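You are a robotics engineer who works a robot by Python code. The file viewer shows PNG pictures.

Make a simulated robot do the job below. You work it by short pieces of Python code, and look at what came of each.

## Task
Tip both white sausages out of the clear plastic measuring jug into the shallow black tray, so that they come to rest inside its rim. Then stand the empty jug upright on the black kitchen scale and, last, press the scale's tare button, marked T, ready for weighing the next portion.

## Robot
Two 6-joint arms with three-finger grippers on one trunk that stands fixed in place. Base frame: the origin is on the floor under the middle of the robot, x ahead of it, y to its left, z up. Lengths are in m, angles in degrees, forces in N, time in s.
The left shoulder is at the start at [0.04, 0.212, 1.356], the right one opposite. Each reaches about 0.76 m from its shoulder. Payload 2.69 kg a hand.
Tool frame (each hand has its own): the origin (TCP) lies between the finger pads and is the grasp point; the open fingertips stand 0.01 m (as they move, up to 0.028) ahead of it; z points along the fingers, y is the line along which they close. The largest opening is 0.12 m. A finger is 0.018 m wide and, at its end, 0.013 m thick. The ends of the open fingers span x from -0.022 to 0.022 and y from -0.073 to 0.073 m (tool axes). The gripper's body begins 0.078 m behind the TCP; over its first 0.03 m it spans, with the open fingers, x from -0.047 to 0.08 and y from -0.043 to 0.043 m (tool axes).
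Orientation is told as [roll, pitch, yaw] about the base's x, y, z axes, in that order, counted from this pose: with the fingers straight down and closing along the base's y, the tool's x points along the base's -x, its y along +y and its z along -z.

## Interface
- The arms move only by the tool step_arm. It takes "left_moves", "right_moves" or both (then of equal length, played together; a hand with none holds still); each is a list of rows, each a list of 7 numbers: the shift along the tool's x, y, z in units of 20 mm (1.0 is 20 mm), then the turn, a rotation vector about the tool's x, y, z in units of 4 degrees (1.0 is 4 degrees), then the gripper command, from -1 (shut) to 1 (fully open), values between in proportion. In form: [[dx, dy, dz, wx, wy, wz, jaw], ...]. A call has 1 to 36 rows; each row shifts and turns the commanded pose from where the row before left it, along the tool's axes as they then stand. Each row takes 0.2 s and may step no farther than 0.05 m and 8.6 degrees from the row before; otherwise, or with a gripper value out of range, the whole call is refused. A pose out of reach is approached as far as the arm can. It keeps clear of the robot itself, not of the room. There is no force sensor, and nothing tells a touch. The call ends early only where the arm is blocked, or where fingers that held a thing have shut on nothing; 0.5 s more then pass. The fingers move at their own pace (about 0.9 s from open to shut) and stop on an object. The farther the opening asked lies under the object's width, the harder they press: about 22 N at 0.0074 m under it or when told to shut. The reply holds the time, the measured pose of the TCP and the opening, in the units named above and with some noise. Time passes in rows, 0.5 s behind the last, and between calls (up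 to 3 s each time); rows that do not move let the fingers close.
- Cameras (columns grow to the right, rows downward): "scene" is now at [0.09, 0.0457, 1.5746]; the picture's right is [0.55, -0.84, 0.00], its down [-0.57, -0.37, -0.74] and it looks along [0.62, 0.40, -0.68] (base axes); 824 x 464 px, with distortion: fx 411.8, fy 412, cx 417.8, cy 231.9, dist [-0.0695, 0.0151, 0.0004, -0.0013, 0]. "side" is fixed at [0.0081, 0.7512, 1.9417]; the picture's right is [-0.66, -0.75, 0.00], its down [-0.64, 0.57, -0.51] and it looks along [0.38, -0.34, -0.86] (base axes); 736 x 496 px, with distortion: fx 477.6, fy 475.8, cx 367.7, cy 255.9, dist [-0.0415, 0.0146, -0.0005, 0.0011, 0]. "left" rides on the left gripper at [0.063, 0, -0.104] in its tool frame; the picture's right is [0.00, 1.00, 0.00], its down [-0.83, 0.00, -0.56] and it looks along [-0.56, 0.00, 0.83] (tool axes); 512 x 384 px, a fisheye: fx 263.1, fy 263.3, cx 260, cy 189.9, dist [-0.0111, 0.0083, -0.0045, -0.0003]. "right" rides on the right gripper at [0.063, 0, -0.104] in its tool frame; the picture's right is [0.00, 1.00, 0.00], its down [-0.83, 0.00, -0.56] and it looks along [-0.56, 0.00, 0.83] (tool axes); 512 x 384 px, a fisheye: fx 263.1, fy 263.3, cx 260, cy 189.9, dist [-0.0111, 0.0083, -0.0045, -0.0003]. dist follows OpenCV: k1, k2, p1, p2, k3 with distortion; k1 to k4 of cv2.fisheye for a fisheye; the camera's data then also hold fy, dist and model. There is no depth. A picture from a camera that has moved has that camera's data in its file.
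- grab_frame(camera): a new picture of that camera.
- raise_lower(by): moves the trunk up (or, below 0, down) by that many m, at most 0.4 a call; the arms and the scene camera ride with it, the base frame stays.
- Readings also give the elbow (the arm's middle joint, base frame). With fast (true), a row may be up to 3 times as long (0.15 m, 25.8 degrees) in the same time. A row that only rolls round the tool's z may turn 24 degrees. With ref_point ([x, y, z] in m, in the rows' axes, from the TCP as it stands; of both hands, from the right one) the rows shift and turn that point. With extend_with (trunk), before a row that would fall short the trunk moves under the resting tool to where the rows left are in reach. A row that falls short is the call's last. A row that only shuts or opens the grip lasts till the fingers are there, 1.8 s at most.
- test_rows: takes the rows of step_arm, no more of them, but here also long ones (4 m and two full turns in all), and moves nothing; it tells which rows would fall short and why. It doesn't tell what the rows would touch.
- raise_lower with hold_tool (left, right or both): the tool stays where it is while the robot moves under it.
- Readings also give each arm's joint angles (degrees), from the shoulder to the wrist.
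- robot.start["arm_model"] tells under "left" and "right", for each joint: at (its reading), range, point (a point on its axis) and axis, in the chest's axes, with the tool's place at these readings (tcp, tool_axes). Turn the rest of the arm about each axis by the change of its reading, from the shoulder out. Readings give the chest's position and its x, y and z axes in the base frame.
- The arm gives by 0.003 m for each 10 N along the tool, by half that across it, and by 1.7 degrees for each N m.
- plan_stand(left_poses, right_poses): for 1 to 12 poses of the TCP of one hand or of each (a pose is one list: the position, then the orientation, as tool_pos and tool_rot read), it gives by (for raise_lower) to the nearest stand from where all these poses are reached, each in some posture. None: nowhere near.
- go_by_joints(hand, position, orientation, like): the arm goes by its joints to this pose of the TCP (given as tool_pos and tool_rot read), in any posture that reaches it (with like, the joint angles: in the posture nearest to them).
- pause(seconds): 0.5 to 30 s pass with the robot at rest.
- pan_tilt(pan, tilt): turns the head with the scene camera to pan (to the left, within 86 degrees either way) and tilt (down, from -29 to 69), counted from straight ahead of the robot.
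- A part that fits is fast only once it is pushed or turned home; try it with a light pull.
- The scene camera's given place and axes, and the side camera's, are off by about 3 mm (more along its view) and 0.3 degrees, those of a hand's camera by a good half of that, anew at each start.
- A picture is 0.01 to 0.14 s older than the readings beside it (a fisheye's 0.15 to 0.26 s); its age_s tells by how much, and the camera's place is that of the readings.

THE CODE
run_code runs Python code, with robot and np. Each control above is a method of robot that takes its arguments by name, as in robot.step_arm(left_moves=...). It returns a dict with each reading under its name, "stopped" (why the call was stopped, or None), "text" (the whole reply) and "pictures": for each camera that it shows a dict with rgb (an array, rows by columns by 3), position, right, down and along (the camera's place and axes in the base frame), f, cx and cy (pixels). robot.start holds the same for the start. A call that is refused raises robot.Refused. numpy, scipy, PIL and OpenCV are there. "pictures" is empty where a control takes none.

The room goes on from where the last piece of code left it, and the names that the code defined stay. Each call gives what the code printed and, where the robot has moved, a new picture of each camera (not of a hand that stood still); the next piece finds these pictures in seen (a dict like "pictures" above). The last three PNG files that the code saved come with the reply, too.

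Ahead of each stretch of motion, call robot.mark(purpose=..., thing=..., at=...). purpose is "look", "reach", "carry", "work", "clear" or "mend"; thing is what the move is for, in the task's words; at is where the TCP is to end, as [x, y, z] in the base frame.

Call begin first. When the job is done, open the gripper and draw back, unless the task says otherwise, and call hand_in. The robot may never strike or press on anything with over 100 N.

Request:
begin()

```text
The code runs in /workdir/runs/start0.
clock: 0.0
left_tool_pos: [0.311, 0.424, 1.269]
left_tool_rot: [0.0, 0.0, 0.0]
left_grip_width: 0.1202
left_joint angles: [-2.4, 124.3, 0.0, 105.7, 122.8, -78.9, 13.2]
left_elbow: [0.0749, 0.4557, 1.519]
right_tool_pos: [0.5529, -0.2125, 1.136]
right_tool_rot: [0.1, 0.1, 0.0]
right_grip_width: 0.1197
right_joint angles: [69.7, 0.0, 0.0, 45.4, 0.0, -115.2, 0.0]
right_elbow: [0.3244, -0.2093, 1.2782]
trunk travel left (down, up): [-0.483, 0.014]
chest position: [0.0002, 0.0005, 1.3563]
chest axes: [[1.0, 0.0, -0.0002], [0.0, 1.0, -0.0002], [0.0002, 0.0002, 1.0]]
head pan, tilt: [33.1, 42.6]
at 0 s; pictures: scene, right, left, side
```

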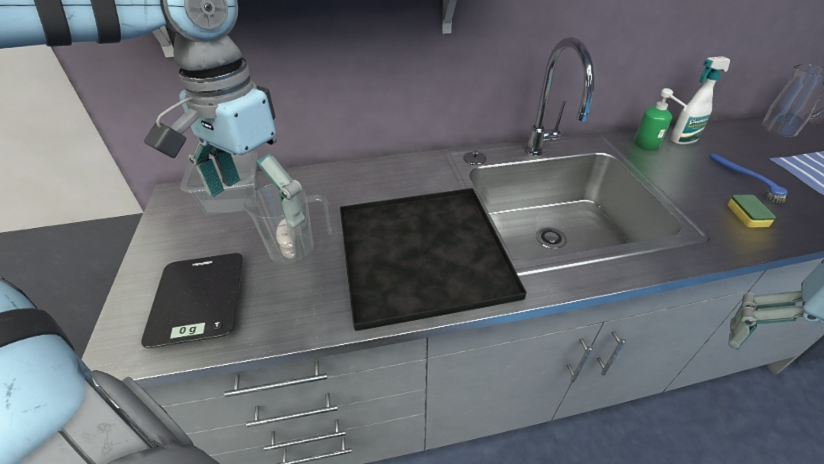

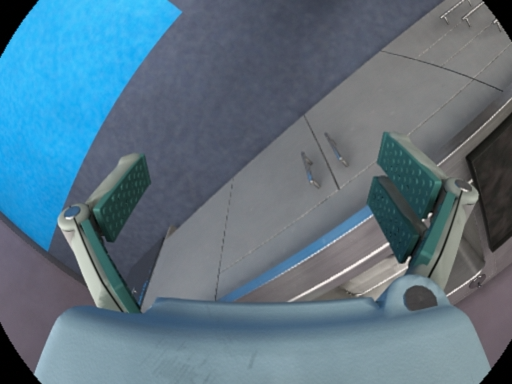

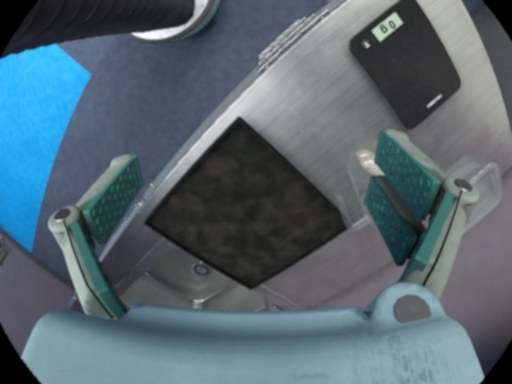

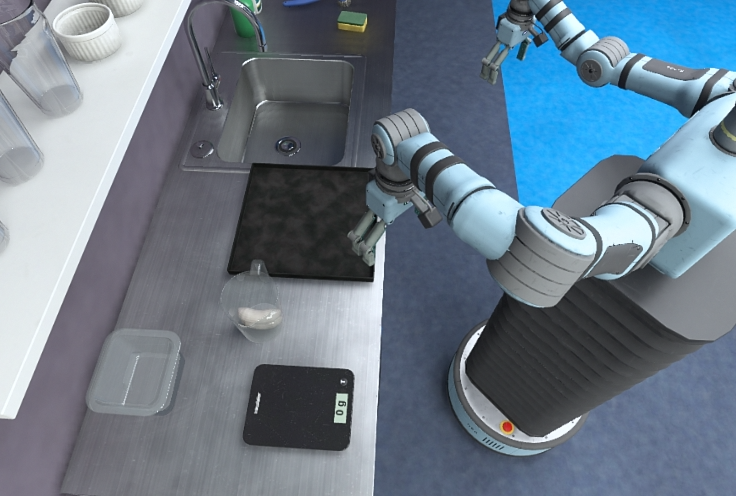

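```python
import pprint, cv2
from PIL import Image
S=robot.start
for k,v in S.items():
    if k!='pictures': print(k, ':', pprint.pformat(v))
for c,p in S['pictures'].items():
    print(c,{k:(v if k!='rgb' else v.shape) for k,v in p.items()})
def crop(p,box,s,name):
    im=Image.fromarray(p['rgb']).crop(box); im=im.resize((im.width*s,im.height*s),Image.BICUBIC); im.save(name)
crop(S['pictures']['scene'],(130,140,370,360),5,'a.png')
crop(S['pictures']['side'],(190,230,390,470),5,'b.png')
crop(S['pictures']['left'],(300,0,512,260),4,'c.png')
```

```text
stopped : None
text : ('clock: 0.0\n'
 'left_tool_pos: [0.311, 0.424, 1.269]\n'
 'left_tool_rot: [0.0, 0.0, 0.0]\n'
 'left_grip_width: 0.1202\n'
 'left_joint angles: [-2.4, 124.3, 0.0, 105.7, 122.8, -78.9, 13.2]\n'
 'left_elbow: [0.0749, 0.4557, 1.519]\n'
 'right_tool_pos: [0.5529, -0.2125, 1.136]\n'
 'right_tool_rot: [0.1, 0.1, 0.0]\n'
 'right_grip_width: 0.1197\n'
 'right_joint angles: [69.7, 0.0, 0.0, 45.4, 0.0, -115.2, 0.0]\n'
 'right_elbow: [0.3244, -0.2093, 1.2782]\n'
 'trunk travel left (down, up): [-0.483, 0.014]\n'
 'chest position: [0.0002, 0.0005, 1.3563]\n'
 'chest axes: [[1.0, 0.0, -0.0002], [0.0, 1.0, -0.0002], [0.0002, 0.0002, '
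 '1.0]]\n'
 'head pan, tilt: [33.1, 42.6]')
clock : 0.0
left_tool_pos : [0.311, 0.424, 1.269]
left_tool_rot : [0.0, 0.0, 0.0]
left_grip_width : 0.1202
left_joint angles : [-2.4, 124.3, 0.0, 105.7, 122.8, -78.9, 13.2]
left_elbow : [0.0749, 0.4557, 1.519]
right_tool_pos : [0.5529, -0.2125, 1.136]
right_tool_rot : [0.1, 0.1, 0.0]
right_grip_width : 0.1197
right_joint angles : [69.7, 0.0, 0.0, 45.4, 0.0, -115.2, 0.0]
right_elbow : [0.3244, -0.2093, 1.2782]
trunk travel left (down, up) : [-0.483, 0.014]
chest position : [0.0002, 0.0005, 1.3563]
chest axes : [[1.0, 0.0, -0.0002], [0.0, 1.0, -0.0002], [0.0002, 0.0002, 1.0]]
head pan, tilt : [33.1, 42.6]
arm_model : {'left': {'at': [-2.36, 124.35, 0.0, 105.71, 122.8, -78.91, 13.17],
          'axis': [[0.0, -1.0, -0.0002],
                   [0.9992, 0.0, -0.0411],
                   [0.0, 0.0, 0.0],
                   [-0.0339, 0.5644, -0.8248],
                   [-0.9556, 0.2235, 0.1922],
                   [-0.2277, -0.9737, -0.0001],
                   [-0.0001, -0.0001, 1.0]],
          'point': [[0.0397, 0.1471, 0.0001],
                    [0.0397, 0.2118, 0.0001],
                    [0.0418, 0.2844, 0.0497],
                    [0.0742, 0.4538, 0.1643],
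                    [0.1554, 0.4588, 0.1643],
                    [0.3106, 0.4225, 0.1331],
                    [0.3106, 0.4225, 0.0781]],
          'range': [[-66.0, 170.0],
                    [-23.0, 147.0],
                    [0.0, 0.0],
                    [2.0, 144.0],
                    [-164.0, 164.0],
                    [-115.0, 115.0],
                    [-172.0, 172.0]],
          'slides': [False, False, False, False, False, False, False],
          'tcp': [0.3106, 0.4225, -0.0873],
          'tool_axes': [[-1.0, -0.0002, -0.0001],
                        [-0.0002, 1.0, 0.0001],
                        [0.0001, 0.0001, -1.0]]},
 'right': {'at': [69.7, 0.0, 0.0, 45.42, 0.01, -115.17, 0.03],
           'axis': [[0.0, -1.0, -0.0002],
                    [-0.3468, 0.0002, -0.9379],
                    [0.0, 0.0, 0.0],
                    [-0.0001, -1.0, -0.0001],
                    [0.9053, -0.0001, 0.4247],
                    [0.0, -1.0, -0.0003],
                    [-0.0006, 0.0003, -1.0]],
           'point': [[0.0397, -0.1476, 0.0001],
                     [0.0397, -0.2123, 0.0001],
                     [0.1222, -0.2123, -0.0304],
                     [0.3243, -0.2123, -0.0756],
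                     [0.4053, -0.2123, -0.0682],
                     [0.5523, -0.2123, 0.0008],
                     [0.5523, -0.2123, -0.0542]],
           'range': [[-66.0, 170.0],
                     [-23.0, 147.0],
                     [0.0, 0.0],
                     [2.0, 144.0],
                     [-164.0, 164.0],
                     [-115.0, 115.0],
                     [-172.0, 172.0]],
           'slides': [False, False, False, False, False, False, False],
           'tcp': [0.5522, -0.2123, -0.2196],
           'tool_axes': [[-1.0, 0.0004, 0.0006],
                         [0.0004, 1.0, 0.0003],
                         [-0.0006, 0.0003, -1.0]]}}
scene {'position': array([0.09  , 0.0457, 1.5746]), 'right': array([ 0.5459, -0.8378,  0.    ]), 'down': array([-0.5672, -0.3696, -0.736 ]), 'along': array([ 0.6166,  0.4018, -0.677 ]), 'f': 411.8, 'cx': 417.8, 'cy': 231.9, 'fy': 412.0, 'dist': array([-0.0695,  0.0151,  0.0004, -0.0013,  0.    ]), 'model': 'radial', 'age_s': 0.127, 'rgb': (464, 824, 3)}
right {'position': array([ 0.49  , -0.2122,  1.2387]), 'right': array([-5.6e-03,  1.0e+00, -4.0e-04]), 'down': array([0.8322, 0.005 , 0.5544]), 'along': array([ 0.5544,  0.0028, -0.8322]), 'f': 263.1, 'cx': 260.0, 'cy': 189.9, 'fy': 263.3, 'dist': array([-0.0111,  0.0083, -0.0045, -0.0003]), 'model': 'fisheye', 'age_s': 0.216, 'rgb': (384, 512, 3)}
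left {'position': array([0.2483, 0.4221, 1.3727]), 'right': array([3.e-03, 1.e+00, 2.e-04]), 'down': array([ 0.8317, -0.0026,  0.5552]), 'along': array([ 0.5552, -0.0015, -0.8317]), 'f': 263.1, 'cx': 260.0, 'cy': 189.9, 'fy': 263.3, 'dist': array([-0.0111,  0.0083, -0.0045, -0.0003]), 'model': 'fisheye', 'age_s': 0.254, 'rgb': (384, 512, 3)}
side {'position': array([0.0081, 0.7512, 1.9417]), 'right': array([-0.6628, -0.7488,  0.    ]), 'down': array([-0.6446,  0.5706, -0.5088]), 'along': array([ 0.381 , -0.3373, -0.8609]), 'f': 477.6, 'cx': 367.7, 'cy': 255.9, 'fy': 475.8, 'dist': array([-0.0415,  0.0146, -0.0005,  0.0011,  0.    ]), 'model': 'radial', 'age_s': 0.106, 'rgb': (496, 736, 3)}
at 0 s; pictures: a.png, b.png, c.png
```

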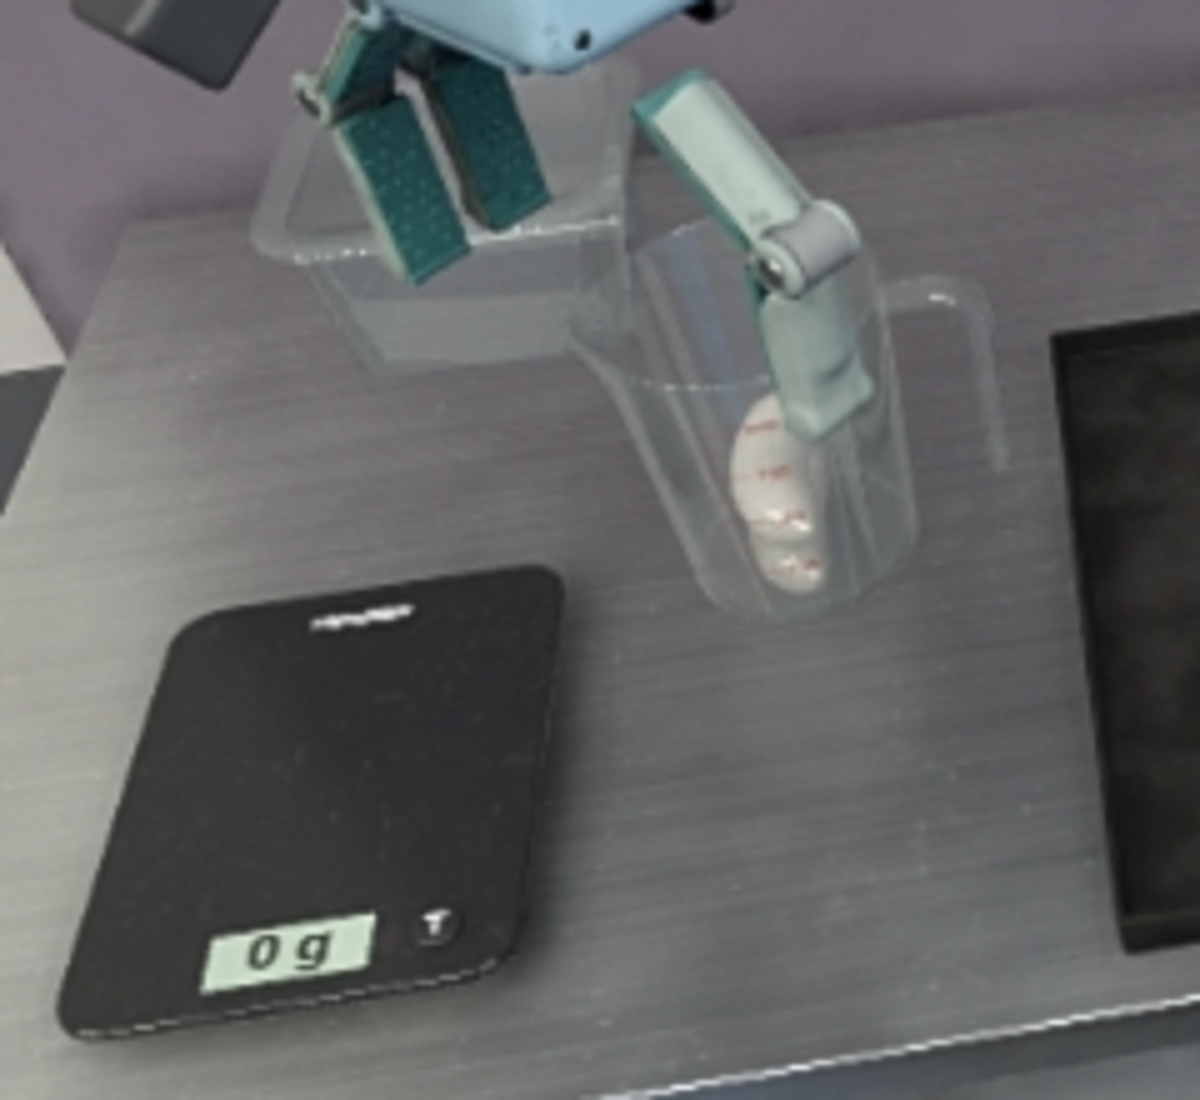

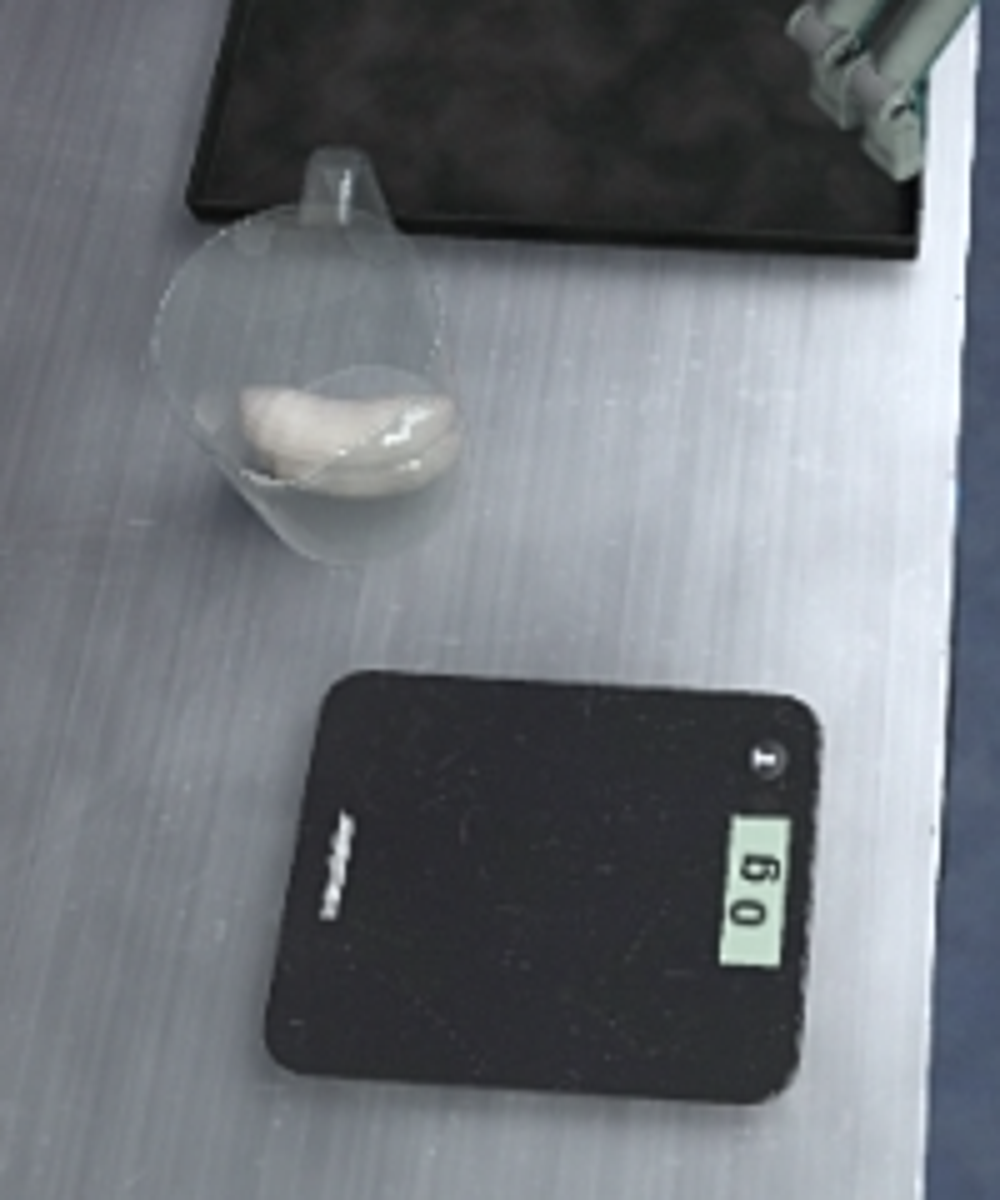

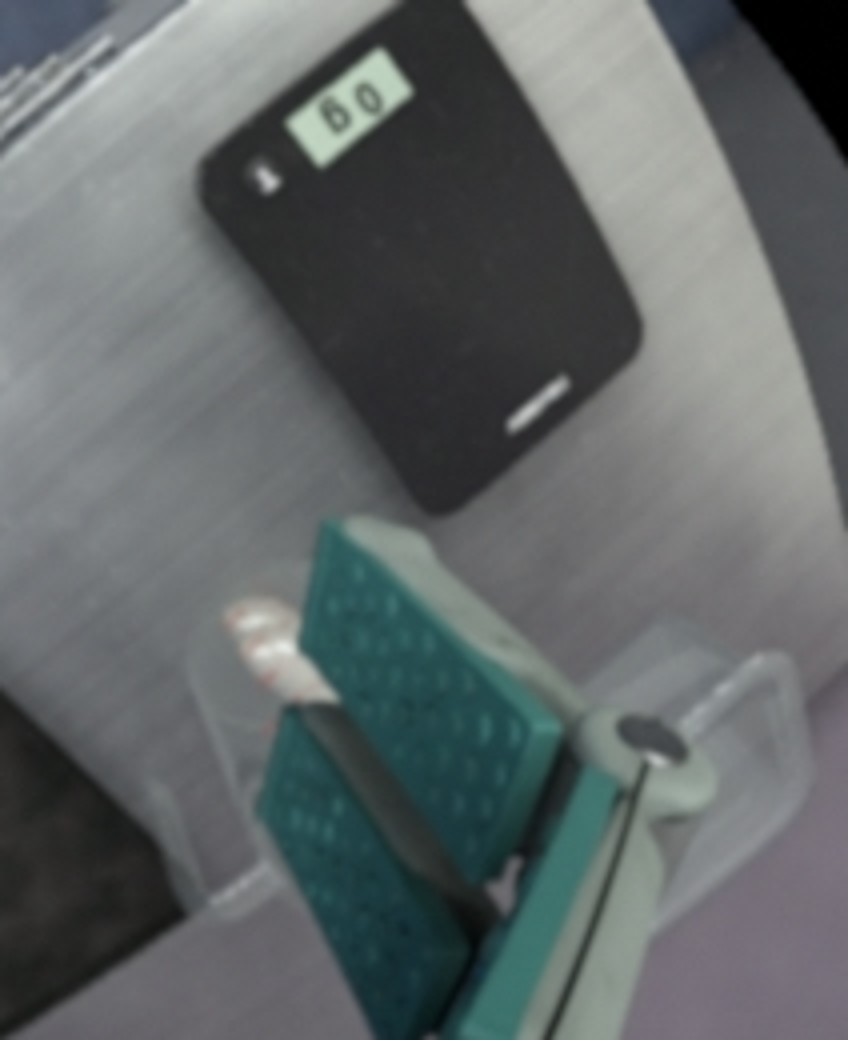

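```python
from scipy.spatial.transform import Rotation as Rot
from scipy.optimize import least_squares
np.set_printoptions(precision=4,suppress=True)
def Kof(p): return np.array([[p['f'],0,p['cx']],[0,p.get('fy',p['f']),p['cy']],[0,0,1.]])
def Rof(p): return np.stack([p['right'],p['down'],p['along']],1)
def ray(p,uv):
    a=np.array(uv,float).reshape(1,1,2)
    if p['model']=='fisheye': n=cv2.fisheye.undistortPoints(a,Kof(p),np.array(p['dist']))[0,0]
    else: n=cv2.undistortPoints(a,Kof(p),np.array(p['dist']))[0,0]
    d=Rof(p)@np.array([n[0],n[1],1]); return np.array(p['position']),d/np.linalg.norm(d)
def proj(p,X):
    X=np.array(X,float).reshape(-1,3); c=(X-p['position'])@Rof(p)
    if p['model']=='fisheye':
        r=np.hypot(c[:,0],c[:,1]); th=np.arctan2(r,c[:,2]); k=p['dist']
        td=th*(1+k[0]*th**2+k[1]*th**4+k[2]*th**6+k[3]*th**8)
        return np.stack([p['f']*td*c[:,0]/r+p['cx'],p['fy']*td*c[:,1]/r+p['cy']],1)
    return cv2.projectPoints(c,np.zeros(3),np.zeros(3),Kof(p),np.array(p['dist']))[0][:,0]
def onz(p,uv,z):
    o,d=ray(p,uv); return o+d*(z-o[2])/d[2]
def tri(obs):
    A=np.zeros((3,3));b=np.zeros(3)
    for p,uv in obs:
        o,d=ray(p,uv);M=np.eye(3)-np.outer(d,d);A+=M;b+=M@o
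    X=np.linalg.solve(A,b)
    return X,[np.round(proj(p,X)[0]-uv,1) for p,uv in obs]
P=S['pictures']; sc,sd,lf=P['scene'],P['side'],P['left']
A_=lambda x,y:(130+(x+.5)/5-.5,140+(y+.5)/5-.5)
B_=lambda x,y:(190+(x+.5)/5-.5,230+(y+.5)/5-.5)
C_=lambda x,y:(300+(x+.5)/4-.5,0+(y+.5)/4-.5)
print('T',tri([(sc,A_(436,922)),(sd,B_(766,759)),(lf,C_(264,178))]))
print('disp',tri([(sc,A_(376,912)),(sd,B_(733,815)),(lf,C_(322,169))]))
print('disp',tri([(sc,A_(370,965)),(sd,B_(791,819)),(lf,C_(284,122))]))
print('disp',tri([(sc,A_(200,995)),(sd,B_(780,968)),(lf,C_(384,46))]))
print('disp',tri([(sc,A_(213,939)),(sd,B_(720,964)),(lf,C_(415,92))]))
print('logo',tri([(sc,A_(362,617)),(sd,B_(338,865)),(lf,C_(538,405))]))
print('tray BL',tri([(sc,A_(1053,335)),(sd,B_(187,203))]))
print('tray FL',tri([(sc,A_(1120,925)),(sd,B_(920,243))]))
print('spout',tri([(sc,A_(570,335)),(sd,B_(250,480))]))
print('handle top',tri([(sc,A_(950,290)),(sd,B_(335,165))]))
r=robot.grab_frame(camera='scene'); print(r.keys(), r['text'])
```

```text
T (array([0.2533, 0.6006, 0.9347]), [array([0. , 0.6]), array([1.5, 0.4]), array([1.4, 2. ])])
disp (array([0.2446, 0.6269, 0.9324]), [array([ 0., -0.]), array([1.3, 0.7]), array([0.6, 1.6])])
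disp (array([0.2275, 0.6087, 0.9316]), [array([-0.3,  0.5]), array([1.5, 0.3]), array([1.1, 2.2])])
disp (array([0.1837, 0.6523, 0.9319]), [array([-0.7, -0.1]), array([1.4, 0.6]), array([0.1, 2. ])])
disp (array([0.2012, 0.6697, 0.9319]), [array([-0.5,  0. ]), array([1.4, 0.6]), array([0.3, 1.9])])
logo (array([0.3375, 0.7649, 0.9311]), [array([0. , 0.1]), array([1.1, 1. ]), array([0.2, 1.6])])
tray BL (array([0.6488, 0.6382, 0.9328]), [array([ 0.3, -0.4]), array([0.2, 0.4])])
tray FL (array([0.3972, 0.3872, 0.934 ]), [array([ 0.3, -0.4]), array([0.3, 0.3])])
spout (array([0.4463, 0.7027, 1.0469]), [array([ 1.8, -2.1]), array([1.4, 2.4])])
handle top (array([0.5511, 0.5918, 1.0442]), [array([ 0.3, -0.4]), array([0.3, 0.5])])
dict_keys(['stopped', 'text', 'taken', 'pictures']) taken
at 0 s; pictures: none, as the robot has not moved
```

```python
def avg(cam,n=8):
    ps=[robot.grab_frame(camera=cam)['pictures'][cam] for _ in range(n)]
    p=dict(ps[0]); st=np.stack([q['rgb'].astype(float) for q in ps]); p['f64']=st.mean(0); p['rgb']=p['f64'].round().astype(np.uint8)
    for k in ['position','right','down','along']: p[k]=np.mean([q[k] for q in ps],0)
    p['std']=st.std(0).mean()
    return p
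sc,sd,lf=avg('scene',12),avg('side',12),avg('left',12)
print(sc['std'],sd['std'],lf['std']); print(lf['position'],lf['right'],lf['along'],sc['position'],sc['along'])
def zoom(p,box,s,name=None,lo=None,hi=None):
    a=p.get('f64',p['rgb']).astype(np.float32)[box[1]:box[3],box[0]:box[2]]
    a=cv2.resize(a,None,fx=s,fy=s,interpolation=cv2.INTER_CUBIC)
    if lo is not None: a=(a-lo)/(hi-lo)*255
    a=np.ascontiguousarray(np.clip(a,0,255).astype(np.uint8))
    if name: Image.fromarray(a).save(name)
    return a
zoom(sc,(230,165,350,275),9,'a.png',60,170)
zoom(sd,(205,250,305,355),10,'b.png',70,190)
zoom(lf,(320,120,420,250),8,'c.png',70,170);
```

```text
0.7163233698370478 0.7120165638194293 6.702821107683399
[0.2483 0.4221 1.3727] [0.003  1.     0.0002] [ 0.5552 -0.0015 -0.8317] [0.09   0.0457 1.5746] [ 0.6166  0.4018 -0.677 ]
at 0 s; pictures: a.png, b.png, c.png
```

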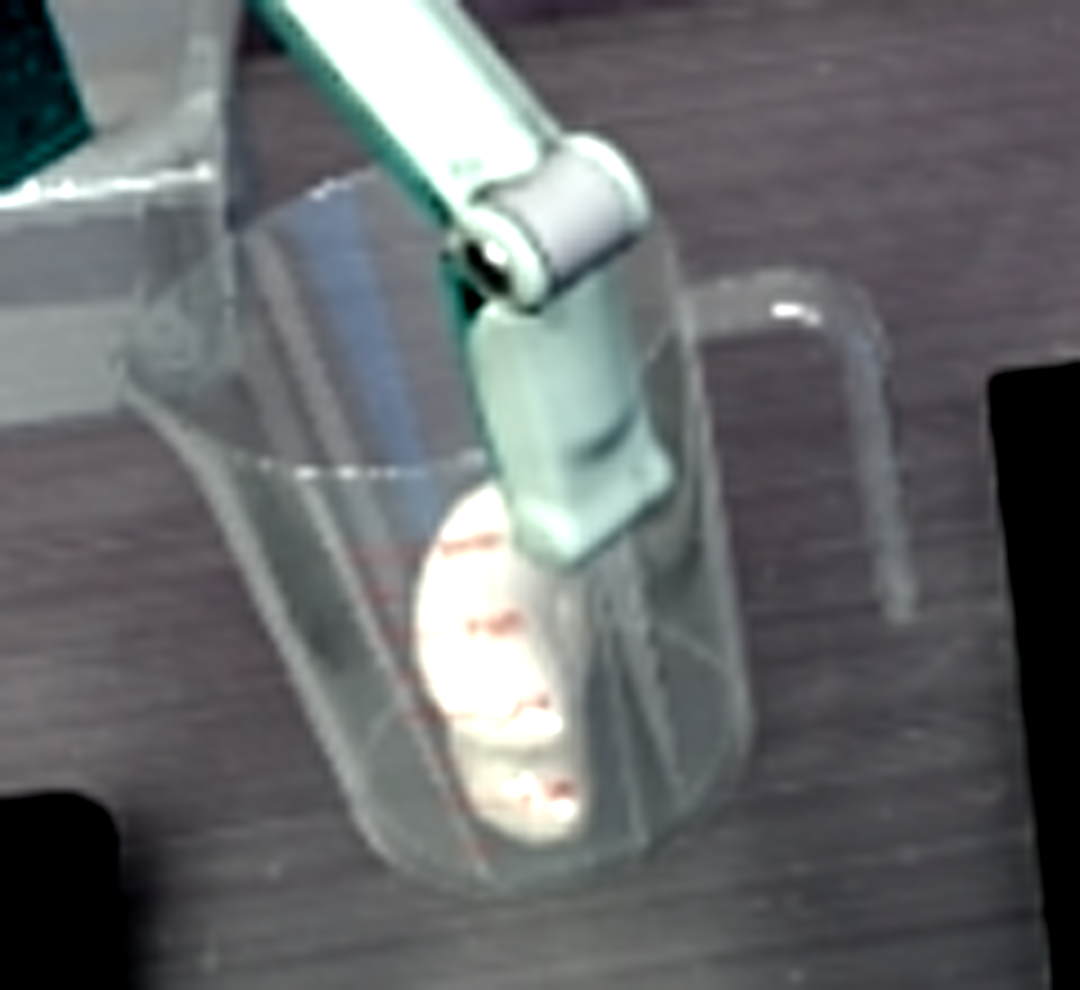

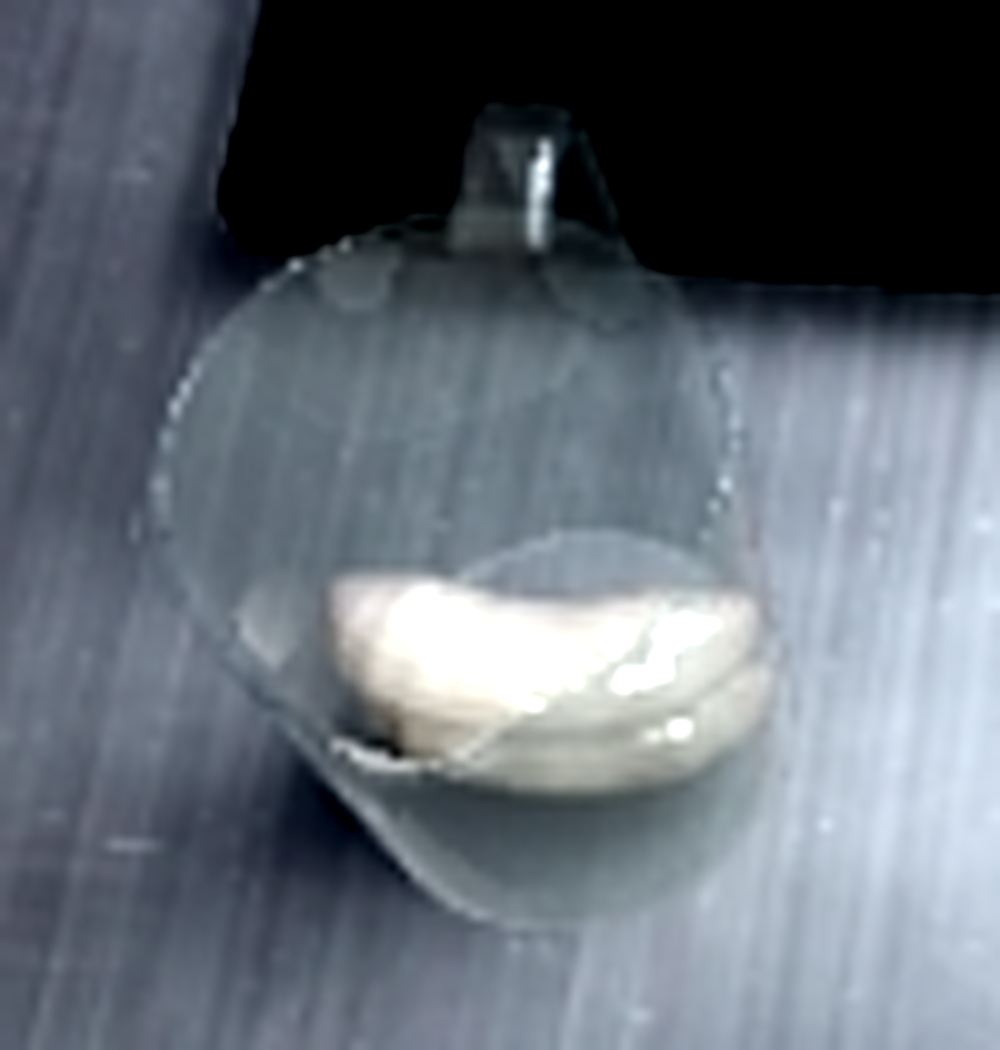

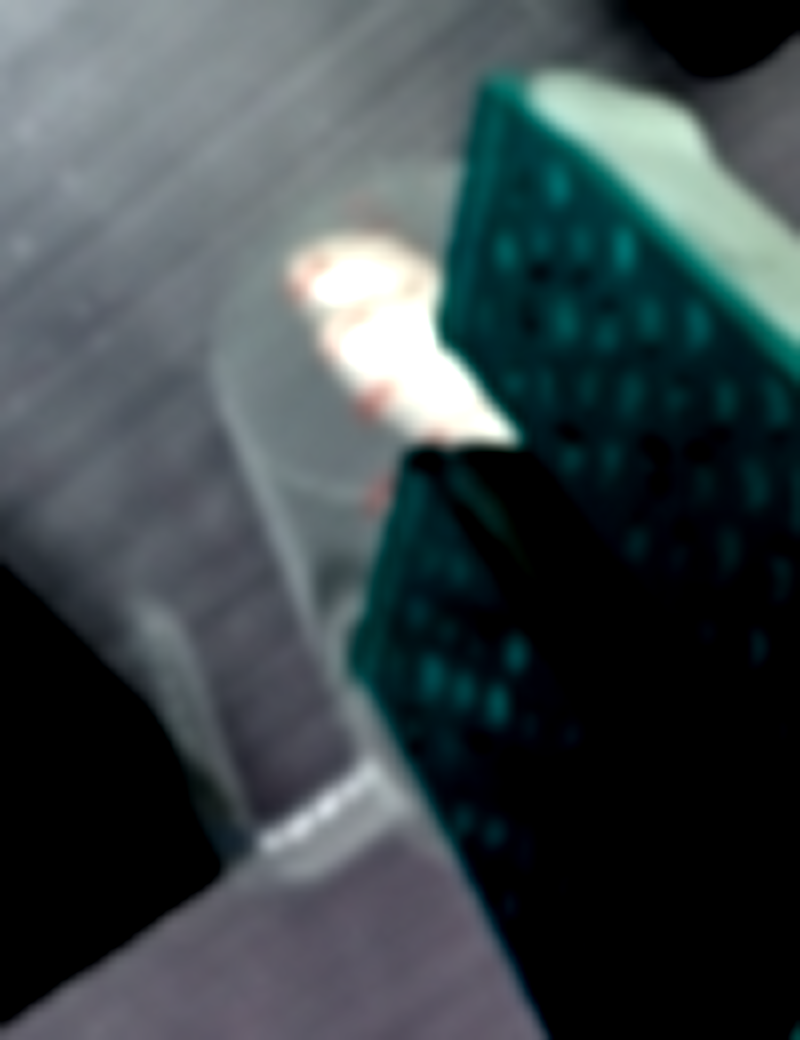

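```python
def Z(box,s): return lambda x,y:(box[0]+(x+.5)/s-.5,box[1]+(y+.5)/s-.5)
a_,b_,c_=Z((230,165),9),Z((205,250),10),Z((320,120),8)
rim=[(sc,a_(*q)) for q in [(260,217),(310,195),(360,175),(300,470),(350,473),(400,472),(470,457),(650,360),(688,300),(665,225)]]+[(sd,b_(*q)) for q in [(345,245),(295,265),(210,350),(175,410),(160,490),(170,570),(415,218),(600,235),(690,310),(725,380),(735,440),(725,485)]]
base=[(sc,a_(*q)) for q in [(380,855),(430,882),(490,892),(560,882),(650,850),(720,800),(752,740)]]+[(sd,b_(*q)) for q in [(430,890),(480,917),(550,928),(650,900),(730,830),(780,730)]]+[(lf,c_(*q)) for q in [(212,350),(240,265),(310,190),(400,160),(450,160)]]
def fitcirc(obs,x0):
    f=lambda x:[np.linalg.norm(onz(p,uv,x[2])[:2]-x[:2])-x[3] for p,uv in obs]
    s=least_squares(f,x0); return s.x,np.round(s.fun*1000,1)
print(fitcirc(rim,[.49,.65,1.05,.06])); print(fitcirc(base,[.49,.65,.91,.045]))
print('handle end',tri([(sc,a_(903,618)),(lf,c_(152,605))]))
print('handle root',tri([(sc,a_(695,310)),(lf,c_(385,785)),(sd,b_(502,235))]))
print('counter corner',tri([(sc,(156,185)),(sd,(61,493))]))
zoom(sc,(330,130,720,340),3,'a.png'); zoom(sd,(170,30,400,300),4,'b.png'); zoom(sd,(0,0,260,496),2,'c.png');
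```

```text
(array([0.4895, 0.6507, 1.0564, 0.059 ]), array([ 0.8, -0.9, -0.4,  0.6,  0.1,  0.3, -0.7, -0.2,  0.4, -2.3, -0.4,
        1.2,  0.3,  0.6, -0.1, -0.2,  0.7,  0.8,  0. ,  0. ,  0.3, -0.9]))
(array([0.4875, 0.6487, 0.917 , 0.0502]), array([ 1.2,  0.7, -0. , -2.2, -2.4, -0.9, -0.4,  0.9,  0.2, -1.1, -4.1,
       -6.9, -5.8,  2.4,  4. ,  5.5,  4.5,  4.4]))
handle end (array([0.5492, 0.5821, 0.9453]), [array([-0.4,  0.7]), array([-0. ,  0.8])])
handle root (array([0.531 , 0.6098, 1.0436]), [array([0.2, 0.5]), array([0.3, 1.9]), array([0.6, 1.1])])
counter corner (array([0.4585, 1.1636, 0.9083]), [array([-0.1,  0.1]), array([-0. , -0.1])])
at 0 s; pictures: a.png, b.png, c.png
```

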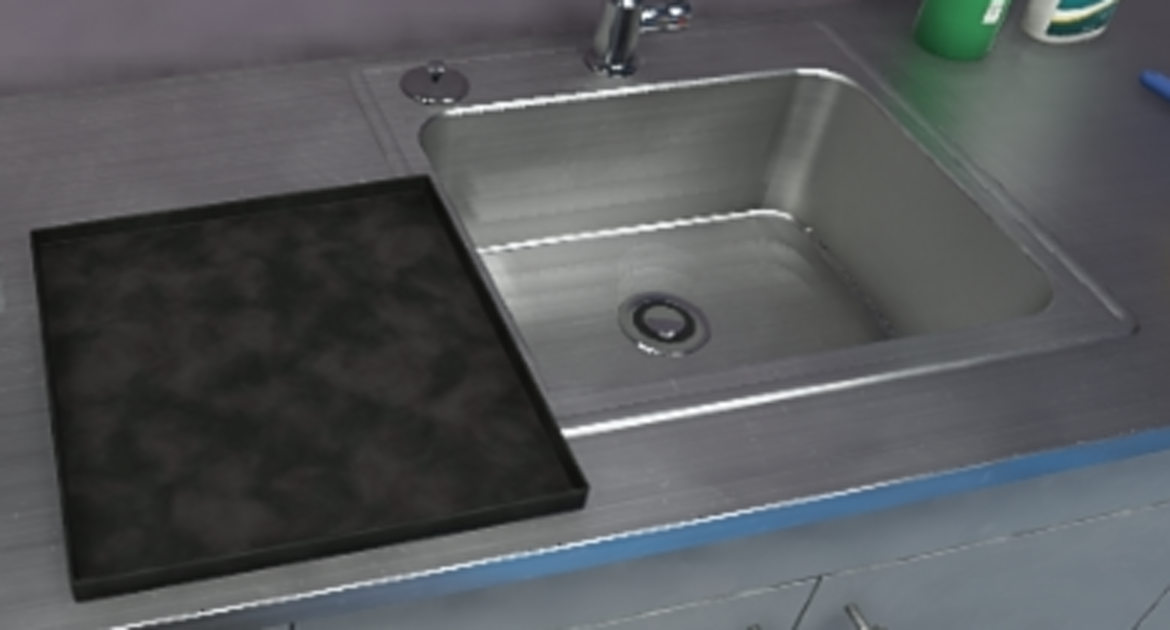

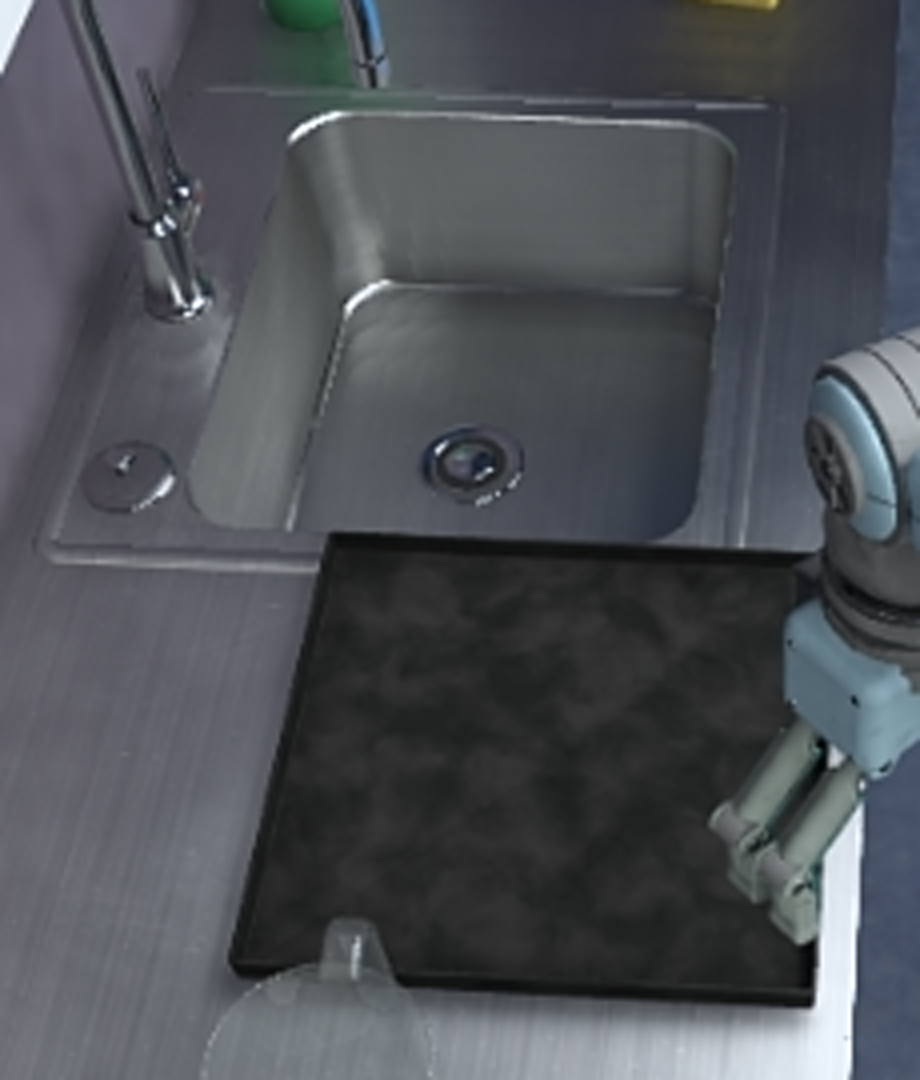

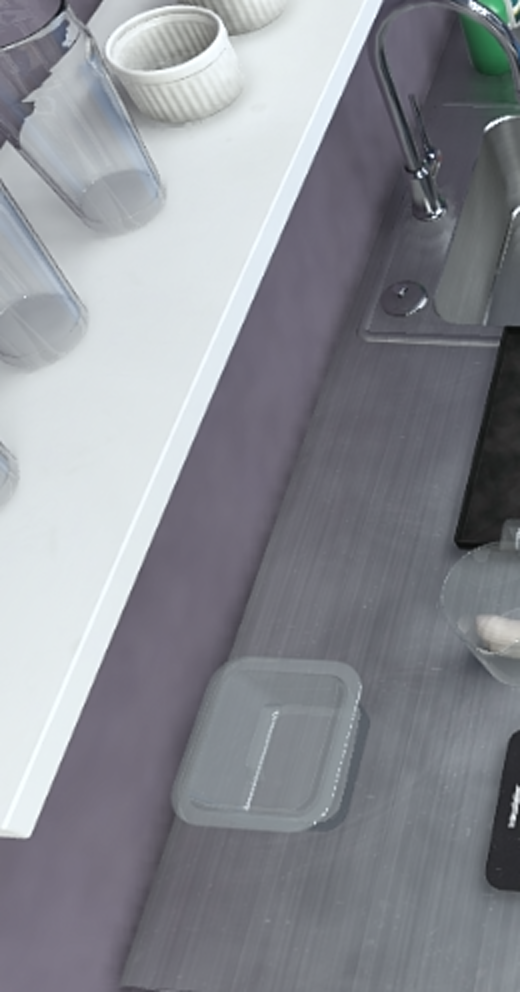

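```python
a_,b_=Z((330,130),3),Z((170,30),4)
print('tray BR',tri([(sc,a_(429,175)),(sd,b_(329,533))]))
print('tray BL',tri([(sc,a_(31,230)),(sd,b_(229,960))]))
print('tray FL bottom',tri([(sc,a_(77,602)),(sd,b_(815,1007))]))
print('tray FR',onz(sc,a_(588,487),.933), tri([(sc,a_(588,487)),(lf,(145,223))]))
print('plug',tri([(sc,a_(435,85)),(sd,b_(129,477))]))
print('sink corner',tri([(sc,a_(345,70)),(sd,b_(35,552))]))
for zc in (.905,.91,.915):
  print(zc,'edge',onz(sc,a_(120,629),zc),onz(sc,a_(700,517),zc),onz(sd,(376,440),zc),onz(sd,b_(851,1050),zc))
print('scale', [onz(sd,B_(*q),.932) for q in [(330,668),(826,697),(795,1106),(258,1072)]])
print('box',tri([(sc,A_(625,225)),(sd,Z((0,0),2)(358,672))]), [onz(sd,Z((0,0),2)(*q),1.0) for q in [(220,657),(365,662),(325,833),(168,825)]])
bs=[o for o in base if o[0] is sc]; 
for pp in (sc,sd,lf):
    bs=[o for o in base if o[0] is pp]
    s=least_squares(lambda x:[np.linalg.norm(onz(p,uv,.912)[:2]-x[:2])-x[2] for p,uv in bs],[.49,.65,.045]); print(s.x,s.fun.round(4))
def circ(c,r,n=60,R=np.eye(3)):
    t=np.linspace(0,2*np.pi,n); return np.array(c)+np.stack([r*np.cos(t),r*np.sin(t),0*t],1)@R.T
def overlay(p,box,s,curves,name,lo=None,hi=None):
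    a=zoom(p,box,s,None,lo,hi)
    for c in curves:
        uv=(proj(p,c)-np.array(box[:2])+.5)*s-.5
        for q in uv: 
            if np.all(np.abs(q)<1e4): cv2.circle(a,(int(q[0]),int(q[1])),2,(255,0,0),-1)
    Image.fromarray(a).save(name)
cs=[circ([.4895,.6507,1.0564],.059),circ([.4895,.6507,.912],.046)]
overlay(sc,(230,165,350,275),9,cs,'a.png',60,170);overlay(sd,(205,250,305,355),10,cs,'b.png',70,190);overlay(lf,(320,120,420,250),8,cs,'c.png',70,170)
```

```text
tray BR (array([0.8932, 0.3982, 0.9343]), [array([ 0.1, -0.1]), array([0.1, 0.1])])
tray BL (array([0.6485, 0.6378, 0.9345]), [array([ 0.4, -0.6]), array([0.3, 0.7])])
tray FL bottom (array([0.3984, 0.3865, 0.9147]), [array([ 0.4, -0.5]), array([0.3, 0.4])])
tray FR [0.6436 0.1491 0.933 ] (array([0.6367, 0.1482, 0.9363]), [array([-0.6,  1.4]), array([0. , 1.3])])
plug (array([1.0495, 0.4707, 0.9177]), [array([ 0.1, -0.2]), array([0.1, 0.2])])
sink corner (array([1.0291, 0.5592, 0.9176]), [array([ 0.6, -0.8]), array([0.4, 1.1])])
0.905 edge [0.4009 0.3561 0.905 ] [0.6848 0.0784 0.905 ] [0.1241 0.6259 0.905 ] [0.3671 0.3861 0.905 ]
0.91 edge [0.3986 0.3538 0.91  ] [0.6803 0.0782 0.91  ] [0.1235 0.6265 0.91  ] [0.3654 0.3878 0.91  ]
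0.915 edge [0.3962 0.3515 0.915 ] [0.6759 0.0779 0.915 ] [0.123  0.6271 0.915 ] [0.3636 0.3896 0.915 ]
scale [array([0.4128, 0.7189, 0.932 ]), array([0.2603, 0.5652, 0.932 ]), array([0.1418, 0.6838, 0.932 ]), array([0.2937, 0.8376, 0.932 ])]
box (array([0.5441, 0.8093, 0.9955]), [array([-0.,  0.]), array([ 0., -0.])]) [array([0.6543, 0.9125, 1.    ]), array([0.5464, 0.7977, 1.    ]), array([0.4176, 0.9187, 1.    ]), array([0.5257, 1.0321, 1.    ])]
[0.4918 0.6575 0.0531] [-0.0004  0.0004  0.0007 -0.0006 -0.0005  0.0006 -0.0001]
[0.4941 0.6515 0.0496] [-0.0005  0.0002  0.0007  0.0001 -0.001   0.0005]
[0.4855 0.6484 0.0507] [ 0.0001 -0.0002  0.0003 -0.0004  0.0002]
at 0 s; pictures: a.png, b.png, c.png
```

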